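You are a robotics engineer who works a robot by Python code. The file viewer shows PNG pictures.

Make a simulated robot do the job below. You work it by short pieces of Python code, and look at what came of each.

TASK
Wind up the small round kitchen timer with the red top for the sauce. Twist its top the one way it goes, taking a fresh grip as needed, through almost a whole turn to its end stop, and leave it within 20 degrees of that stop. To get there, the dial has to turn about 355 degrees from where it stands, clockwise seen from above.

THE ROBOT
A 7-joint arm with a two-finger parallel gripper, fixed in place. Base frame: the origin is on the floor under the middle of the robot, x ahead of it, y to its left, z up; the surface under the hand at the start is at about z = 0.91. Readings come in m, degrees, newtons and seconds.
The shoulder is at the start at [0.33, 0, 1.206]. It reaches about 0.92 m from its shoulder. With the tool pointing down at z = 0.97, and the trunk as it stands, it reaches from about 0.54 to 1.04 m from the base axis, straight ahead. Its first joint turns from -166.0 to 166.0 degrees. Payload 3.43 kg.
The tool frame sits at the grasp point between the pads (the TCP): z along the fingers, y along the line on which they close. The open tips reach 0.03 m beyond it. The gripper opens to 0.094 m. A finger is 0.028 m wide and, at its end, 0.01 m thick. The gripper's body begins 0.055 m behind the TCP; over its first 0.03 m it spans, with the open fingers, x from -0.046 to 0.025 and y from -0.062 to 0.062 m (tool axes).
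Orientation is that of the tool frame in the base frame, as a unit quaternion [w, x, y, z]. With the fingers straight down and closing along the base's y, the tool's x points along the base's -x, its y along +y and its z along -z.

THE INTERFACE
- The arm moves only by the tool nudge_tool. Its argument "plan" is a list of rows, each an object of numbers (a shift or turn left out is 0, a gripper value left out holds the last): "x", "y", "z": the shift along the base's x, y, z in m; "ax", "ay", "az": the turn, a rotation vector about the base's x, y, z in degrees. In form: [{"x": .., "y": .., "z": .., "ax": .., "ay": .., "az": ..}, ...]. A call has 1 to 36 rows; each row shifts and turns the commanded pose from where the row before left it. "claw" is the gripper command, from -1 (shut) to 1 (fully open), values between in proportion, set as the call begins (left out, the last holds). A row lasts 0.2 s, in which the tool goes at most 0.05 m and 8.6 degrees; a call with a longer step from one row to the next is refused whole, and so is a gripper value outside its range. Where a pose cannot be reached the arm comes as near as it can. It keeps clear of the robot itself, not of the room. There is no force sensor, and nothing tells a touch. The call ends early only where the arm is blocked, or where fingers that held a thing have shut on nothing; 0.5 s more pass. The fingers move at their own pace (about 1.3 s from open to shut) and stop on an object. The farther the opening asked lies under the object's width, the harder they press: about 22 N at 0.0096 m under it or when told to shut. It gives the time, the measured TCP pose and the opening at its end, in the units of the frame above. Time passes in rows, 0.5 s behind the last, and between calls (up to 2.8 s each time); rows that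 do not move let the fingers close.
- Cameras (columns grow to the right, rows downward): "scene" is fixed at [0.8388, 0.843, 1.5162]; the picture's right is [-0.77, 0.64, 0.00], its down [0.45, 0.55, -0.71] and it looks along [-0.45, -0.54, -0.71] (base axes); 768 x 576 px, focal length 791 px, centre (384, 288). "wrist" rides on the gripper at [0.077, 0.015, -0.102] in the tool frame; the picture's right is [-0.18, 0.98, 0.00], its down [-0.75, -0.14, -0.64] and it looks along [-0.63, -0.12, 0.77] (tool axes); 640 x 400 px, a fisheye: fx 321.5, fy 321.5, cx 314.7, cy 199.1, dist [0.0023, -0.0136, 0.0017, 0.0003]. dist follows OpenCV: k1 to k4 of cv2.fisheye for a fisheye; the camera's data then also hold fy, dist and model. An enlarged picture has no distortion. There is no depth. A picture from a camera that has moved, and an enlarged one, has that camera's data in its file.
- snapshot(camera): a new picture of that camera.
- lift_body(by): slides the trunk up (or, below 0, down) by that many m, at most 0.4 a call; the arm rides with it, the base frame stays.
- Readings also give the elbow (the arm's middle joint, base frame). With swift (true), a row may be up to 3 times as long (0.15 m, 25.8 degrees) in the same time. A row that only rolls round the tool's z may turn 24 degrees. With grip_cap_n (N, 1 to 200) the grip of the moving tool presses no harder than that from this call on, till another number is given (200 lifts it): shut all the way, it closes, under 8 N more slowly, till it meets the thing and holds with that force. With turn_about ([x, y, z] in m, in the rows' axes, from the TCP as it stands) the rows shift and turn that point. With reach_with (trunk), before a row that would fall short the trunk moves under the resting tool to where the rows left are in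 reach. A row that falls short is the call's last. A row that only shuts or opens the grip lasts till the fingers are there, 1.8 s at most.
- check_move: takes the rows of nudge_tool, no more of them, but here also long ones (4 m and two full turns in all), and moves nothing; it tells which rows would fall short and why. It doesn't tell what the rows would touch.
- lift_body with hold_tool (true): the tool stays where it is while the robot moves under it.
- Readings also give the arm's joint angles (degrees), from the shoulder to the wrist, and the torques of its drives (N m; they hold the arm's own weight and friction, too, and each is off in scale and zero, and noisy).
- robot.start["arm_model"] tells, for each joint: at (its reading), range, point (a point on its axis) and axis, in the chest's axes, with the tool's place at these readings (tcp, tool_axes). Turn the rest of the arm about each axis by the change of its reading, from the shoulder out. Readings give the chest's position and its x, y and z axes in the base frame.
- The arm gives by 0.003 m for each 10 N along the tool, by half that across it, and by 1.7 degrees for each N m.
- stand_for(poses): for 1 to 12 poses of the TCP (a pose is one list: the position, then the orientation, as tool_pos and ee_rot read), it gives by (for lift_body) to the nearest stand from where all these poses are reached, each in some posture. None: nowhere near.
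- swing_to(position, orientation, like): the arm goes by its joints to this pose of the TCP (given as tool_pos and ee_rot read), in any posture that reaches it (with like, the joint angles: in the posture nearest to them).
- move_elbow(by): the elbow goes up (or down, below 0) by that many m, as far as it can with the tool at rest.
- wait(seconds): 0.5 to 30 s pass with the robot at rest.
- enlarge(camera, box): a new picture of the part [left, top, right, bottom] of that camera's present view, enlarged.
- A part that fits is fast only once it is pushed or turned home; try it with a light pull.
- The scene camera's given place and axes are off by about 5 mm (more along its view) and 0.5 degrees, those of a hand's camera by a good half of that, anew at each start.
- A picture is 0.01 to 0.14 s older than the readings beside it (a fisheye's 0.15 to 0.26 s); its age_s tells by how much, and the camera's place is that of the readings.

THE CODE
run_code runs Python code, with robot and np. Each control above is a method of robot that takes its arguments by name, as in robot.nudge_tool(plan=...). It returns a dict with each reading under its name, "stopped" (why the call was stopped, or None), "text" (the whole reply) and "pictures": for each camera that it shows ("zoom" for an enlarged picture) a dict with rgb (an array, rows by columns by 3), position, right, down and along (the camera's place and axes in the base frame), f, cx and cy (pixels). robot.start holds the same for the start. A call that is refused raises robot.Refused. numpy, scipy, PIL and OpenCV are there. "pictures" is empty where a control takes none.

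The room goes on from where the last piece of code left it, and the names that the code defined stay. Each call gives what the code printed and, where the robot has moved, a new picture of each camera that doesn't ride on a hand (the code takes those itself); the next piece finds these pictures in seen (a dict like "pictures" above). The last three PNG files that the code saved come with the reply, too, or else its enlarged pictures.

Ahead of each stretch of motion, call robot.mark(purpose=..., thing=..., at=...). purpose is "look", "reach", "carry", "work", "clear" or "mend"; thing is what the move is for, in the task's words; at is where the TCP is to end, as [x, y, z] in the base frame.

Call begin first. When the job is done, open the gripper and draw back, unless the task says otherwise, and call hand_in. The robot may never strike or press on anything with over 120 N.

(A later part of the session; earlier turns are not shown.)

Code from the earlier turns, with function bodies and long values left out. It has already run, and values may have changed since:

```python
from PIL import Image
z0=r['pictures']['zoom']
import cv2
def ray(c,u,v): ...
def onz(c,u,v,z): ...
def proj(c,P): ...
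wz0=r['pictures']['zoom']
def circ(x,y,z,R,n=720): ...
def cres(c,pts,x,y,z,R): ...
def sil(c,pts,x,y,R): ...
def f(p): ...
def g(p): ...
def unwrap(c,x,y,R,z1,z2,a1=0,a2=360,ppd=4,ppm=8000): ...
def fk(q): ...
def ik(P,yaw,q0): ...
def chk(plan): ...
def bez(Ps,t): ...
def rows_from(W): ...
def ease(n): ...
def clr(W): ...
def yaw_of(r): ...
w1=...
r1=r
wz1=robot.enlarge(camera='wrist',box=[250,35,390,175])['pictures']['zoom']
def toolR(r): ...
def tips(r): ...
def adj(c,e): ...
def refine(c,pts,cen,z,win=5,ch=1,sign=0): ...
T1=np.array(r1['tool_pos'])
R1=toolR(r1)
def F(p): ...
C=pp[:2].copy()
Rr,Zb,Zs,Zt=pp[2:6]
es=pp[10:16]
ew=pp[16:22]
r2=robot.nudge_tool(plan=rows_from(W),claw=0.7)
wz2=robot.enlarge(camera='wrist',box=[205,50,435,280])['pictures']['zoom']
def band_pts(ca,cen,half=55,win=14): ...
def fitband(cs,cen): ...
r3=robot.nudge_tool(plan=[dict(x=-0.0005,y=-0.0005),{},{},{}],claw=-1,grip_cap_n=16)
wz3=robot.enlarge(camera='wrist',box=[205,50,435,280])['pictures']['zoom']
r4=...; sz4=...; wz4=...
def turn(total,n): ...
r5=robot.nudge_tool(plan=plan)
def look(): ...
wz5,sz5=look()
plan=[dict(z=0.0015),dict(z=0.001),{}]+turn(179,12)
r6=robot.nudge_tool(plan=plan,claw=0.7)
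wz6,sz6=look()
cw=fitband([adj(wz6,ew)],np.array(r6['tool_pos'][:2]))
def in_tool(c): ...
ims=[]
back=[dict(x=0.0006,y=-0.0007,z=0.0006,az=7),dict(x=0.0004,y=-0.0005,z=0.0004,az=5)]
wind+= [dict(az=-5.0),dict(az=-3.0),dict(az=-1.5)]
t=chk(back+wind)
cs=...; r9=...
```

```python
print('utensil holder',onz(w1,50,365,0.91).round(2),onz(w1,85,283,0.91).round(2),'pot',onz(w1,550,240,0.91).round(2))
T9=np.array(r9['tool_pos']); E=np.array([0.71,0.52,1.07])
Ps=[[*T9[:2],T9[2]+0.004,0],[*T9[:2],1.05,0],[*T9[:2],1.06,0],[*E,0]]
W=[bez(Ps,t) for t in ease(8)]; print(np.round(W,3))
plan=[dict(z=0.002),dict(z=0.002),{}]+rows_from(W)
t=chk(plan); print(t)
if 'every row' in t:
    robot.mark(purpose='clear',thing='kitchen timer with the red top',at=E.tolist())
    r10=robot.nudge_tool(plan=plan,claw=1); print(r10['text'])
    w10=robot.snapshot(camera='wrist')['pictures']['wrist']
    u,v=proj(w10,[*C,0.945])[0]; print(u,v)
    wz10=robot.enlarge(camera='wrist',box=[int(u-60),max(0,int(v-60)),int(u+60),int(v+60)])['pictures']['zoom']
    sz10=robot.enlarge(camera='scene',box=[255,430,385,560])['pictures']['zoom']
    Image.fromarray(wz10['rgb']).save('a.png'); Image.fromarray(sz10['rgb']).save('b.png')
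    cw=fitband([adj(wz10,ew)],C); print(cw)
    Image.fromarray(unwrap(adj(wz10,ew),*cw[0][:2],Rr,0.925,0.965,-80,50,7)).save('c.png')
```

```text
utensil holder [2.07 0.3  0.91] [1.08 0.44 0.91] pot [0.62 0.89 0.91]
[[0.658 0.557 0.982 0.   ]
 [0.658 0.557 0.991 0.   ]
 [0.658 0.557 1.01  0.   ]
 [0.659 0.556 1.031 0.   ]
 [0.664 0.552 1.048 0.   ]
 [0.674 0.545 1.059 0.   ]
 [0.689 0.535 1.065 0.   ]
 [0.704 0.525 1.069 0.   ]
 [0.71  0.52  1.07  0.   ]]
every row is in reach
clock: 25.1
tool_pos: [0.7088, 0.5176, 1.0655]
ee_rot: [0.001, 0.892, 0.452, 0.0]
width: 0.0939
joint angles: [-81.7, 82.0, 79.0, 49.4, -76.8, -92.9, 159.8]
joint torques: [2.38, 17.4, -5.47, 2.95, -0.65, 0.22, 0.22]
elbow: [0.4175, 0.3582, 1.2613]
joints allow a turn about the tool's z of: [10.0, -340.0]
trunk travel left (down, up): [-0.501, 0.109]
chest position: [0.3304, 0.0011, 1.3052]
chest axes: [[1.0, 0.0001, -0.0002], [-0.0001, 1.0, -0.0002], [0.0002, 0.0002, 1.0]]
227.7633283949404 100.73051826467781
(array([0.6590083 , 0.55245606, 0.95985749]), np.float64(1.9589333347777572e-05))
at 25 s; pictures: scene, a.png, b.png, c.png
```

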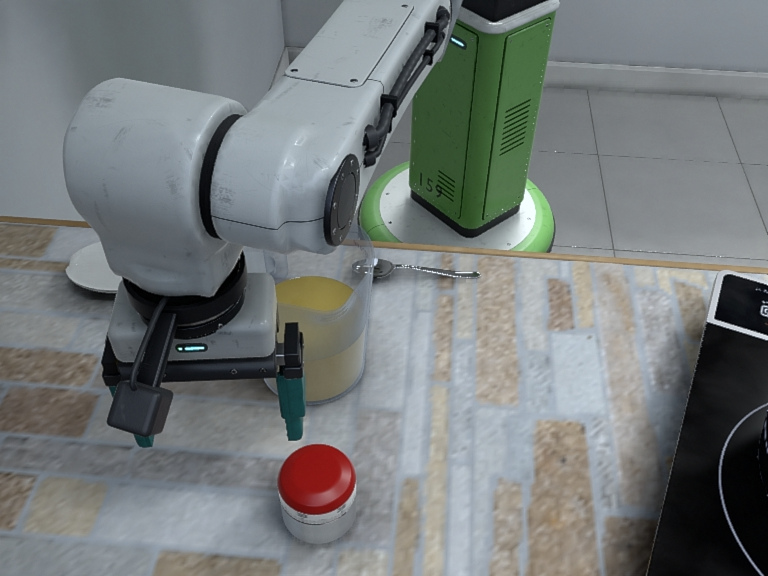

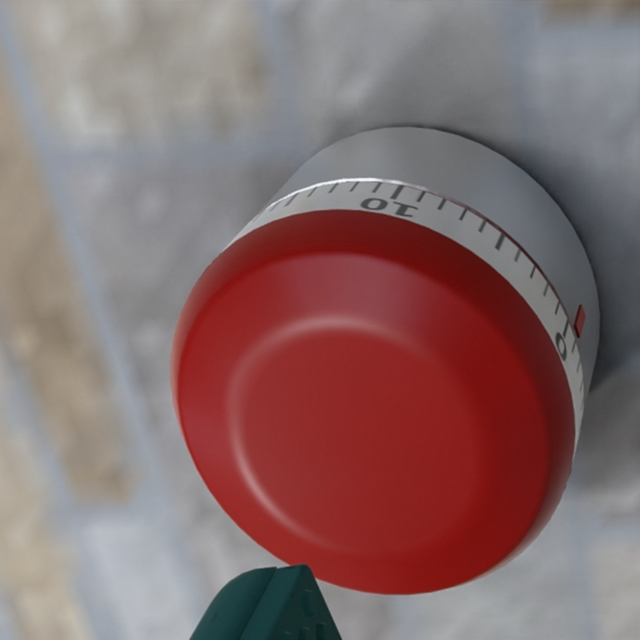

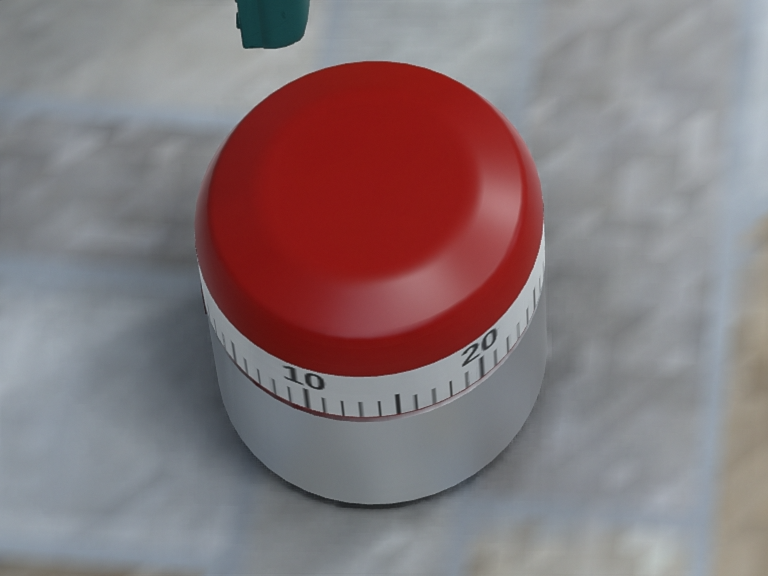

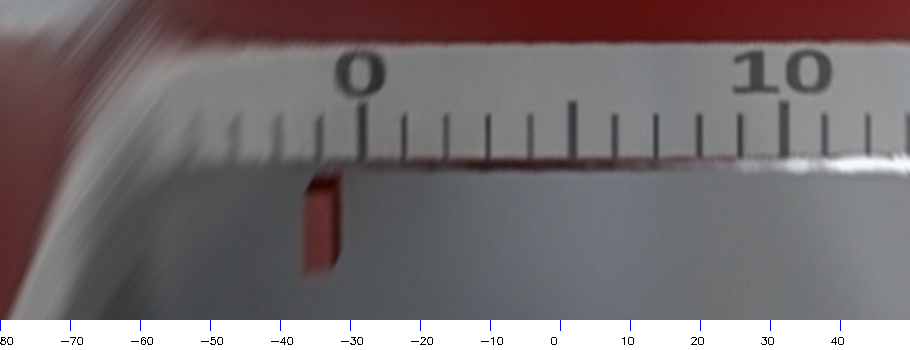

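Request:
hand_in()

```text
Handed in.
```

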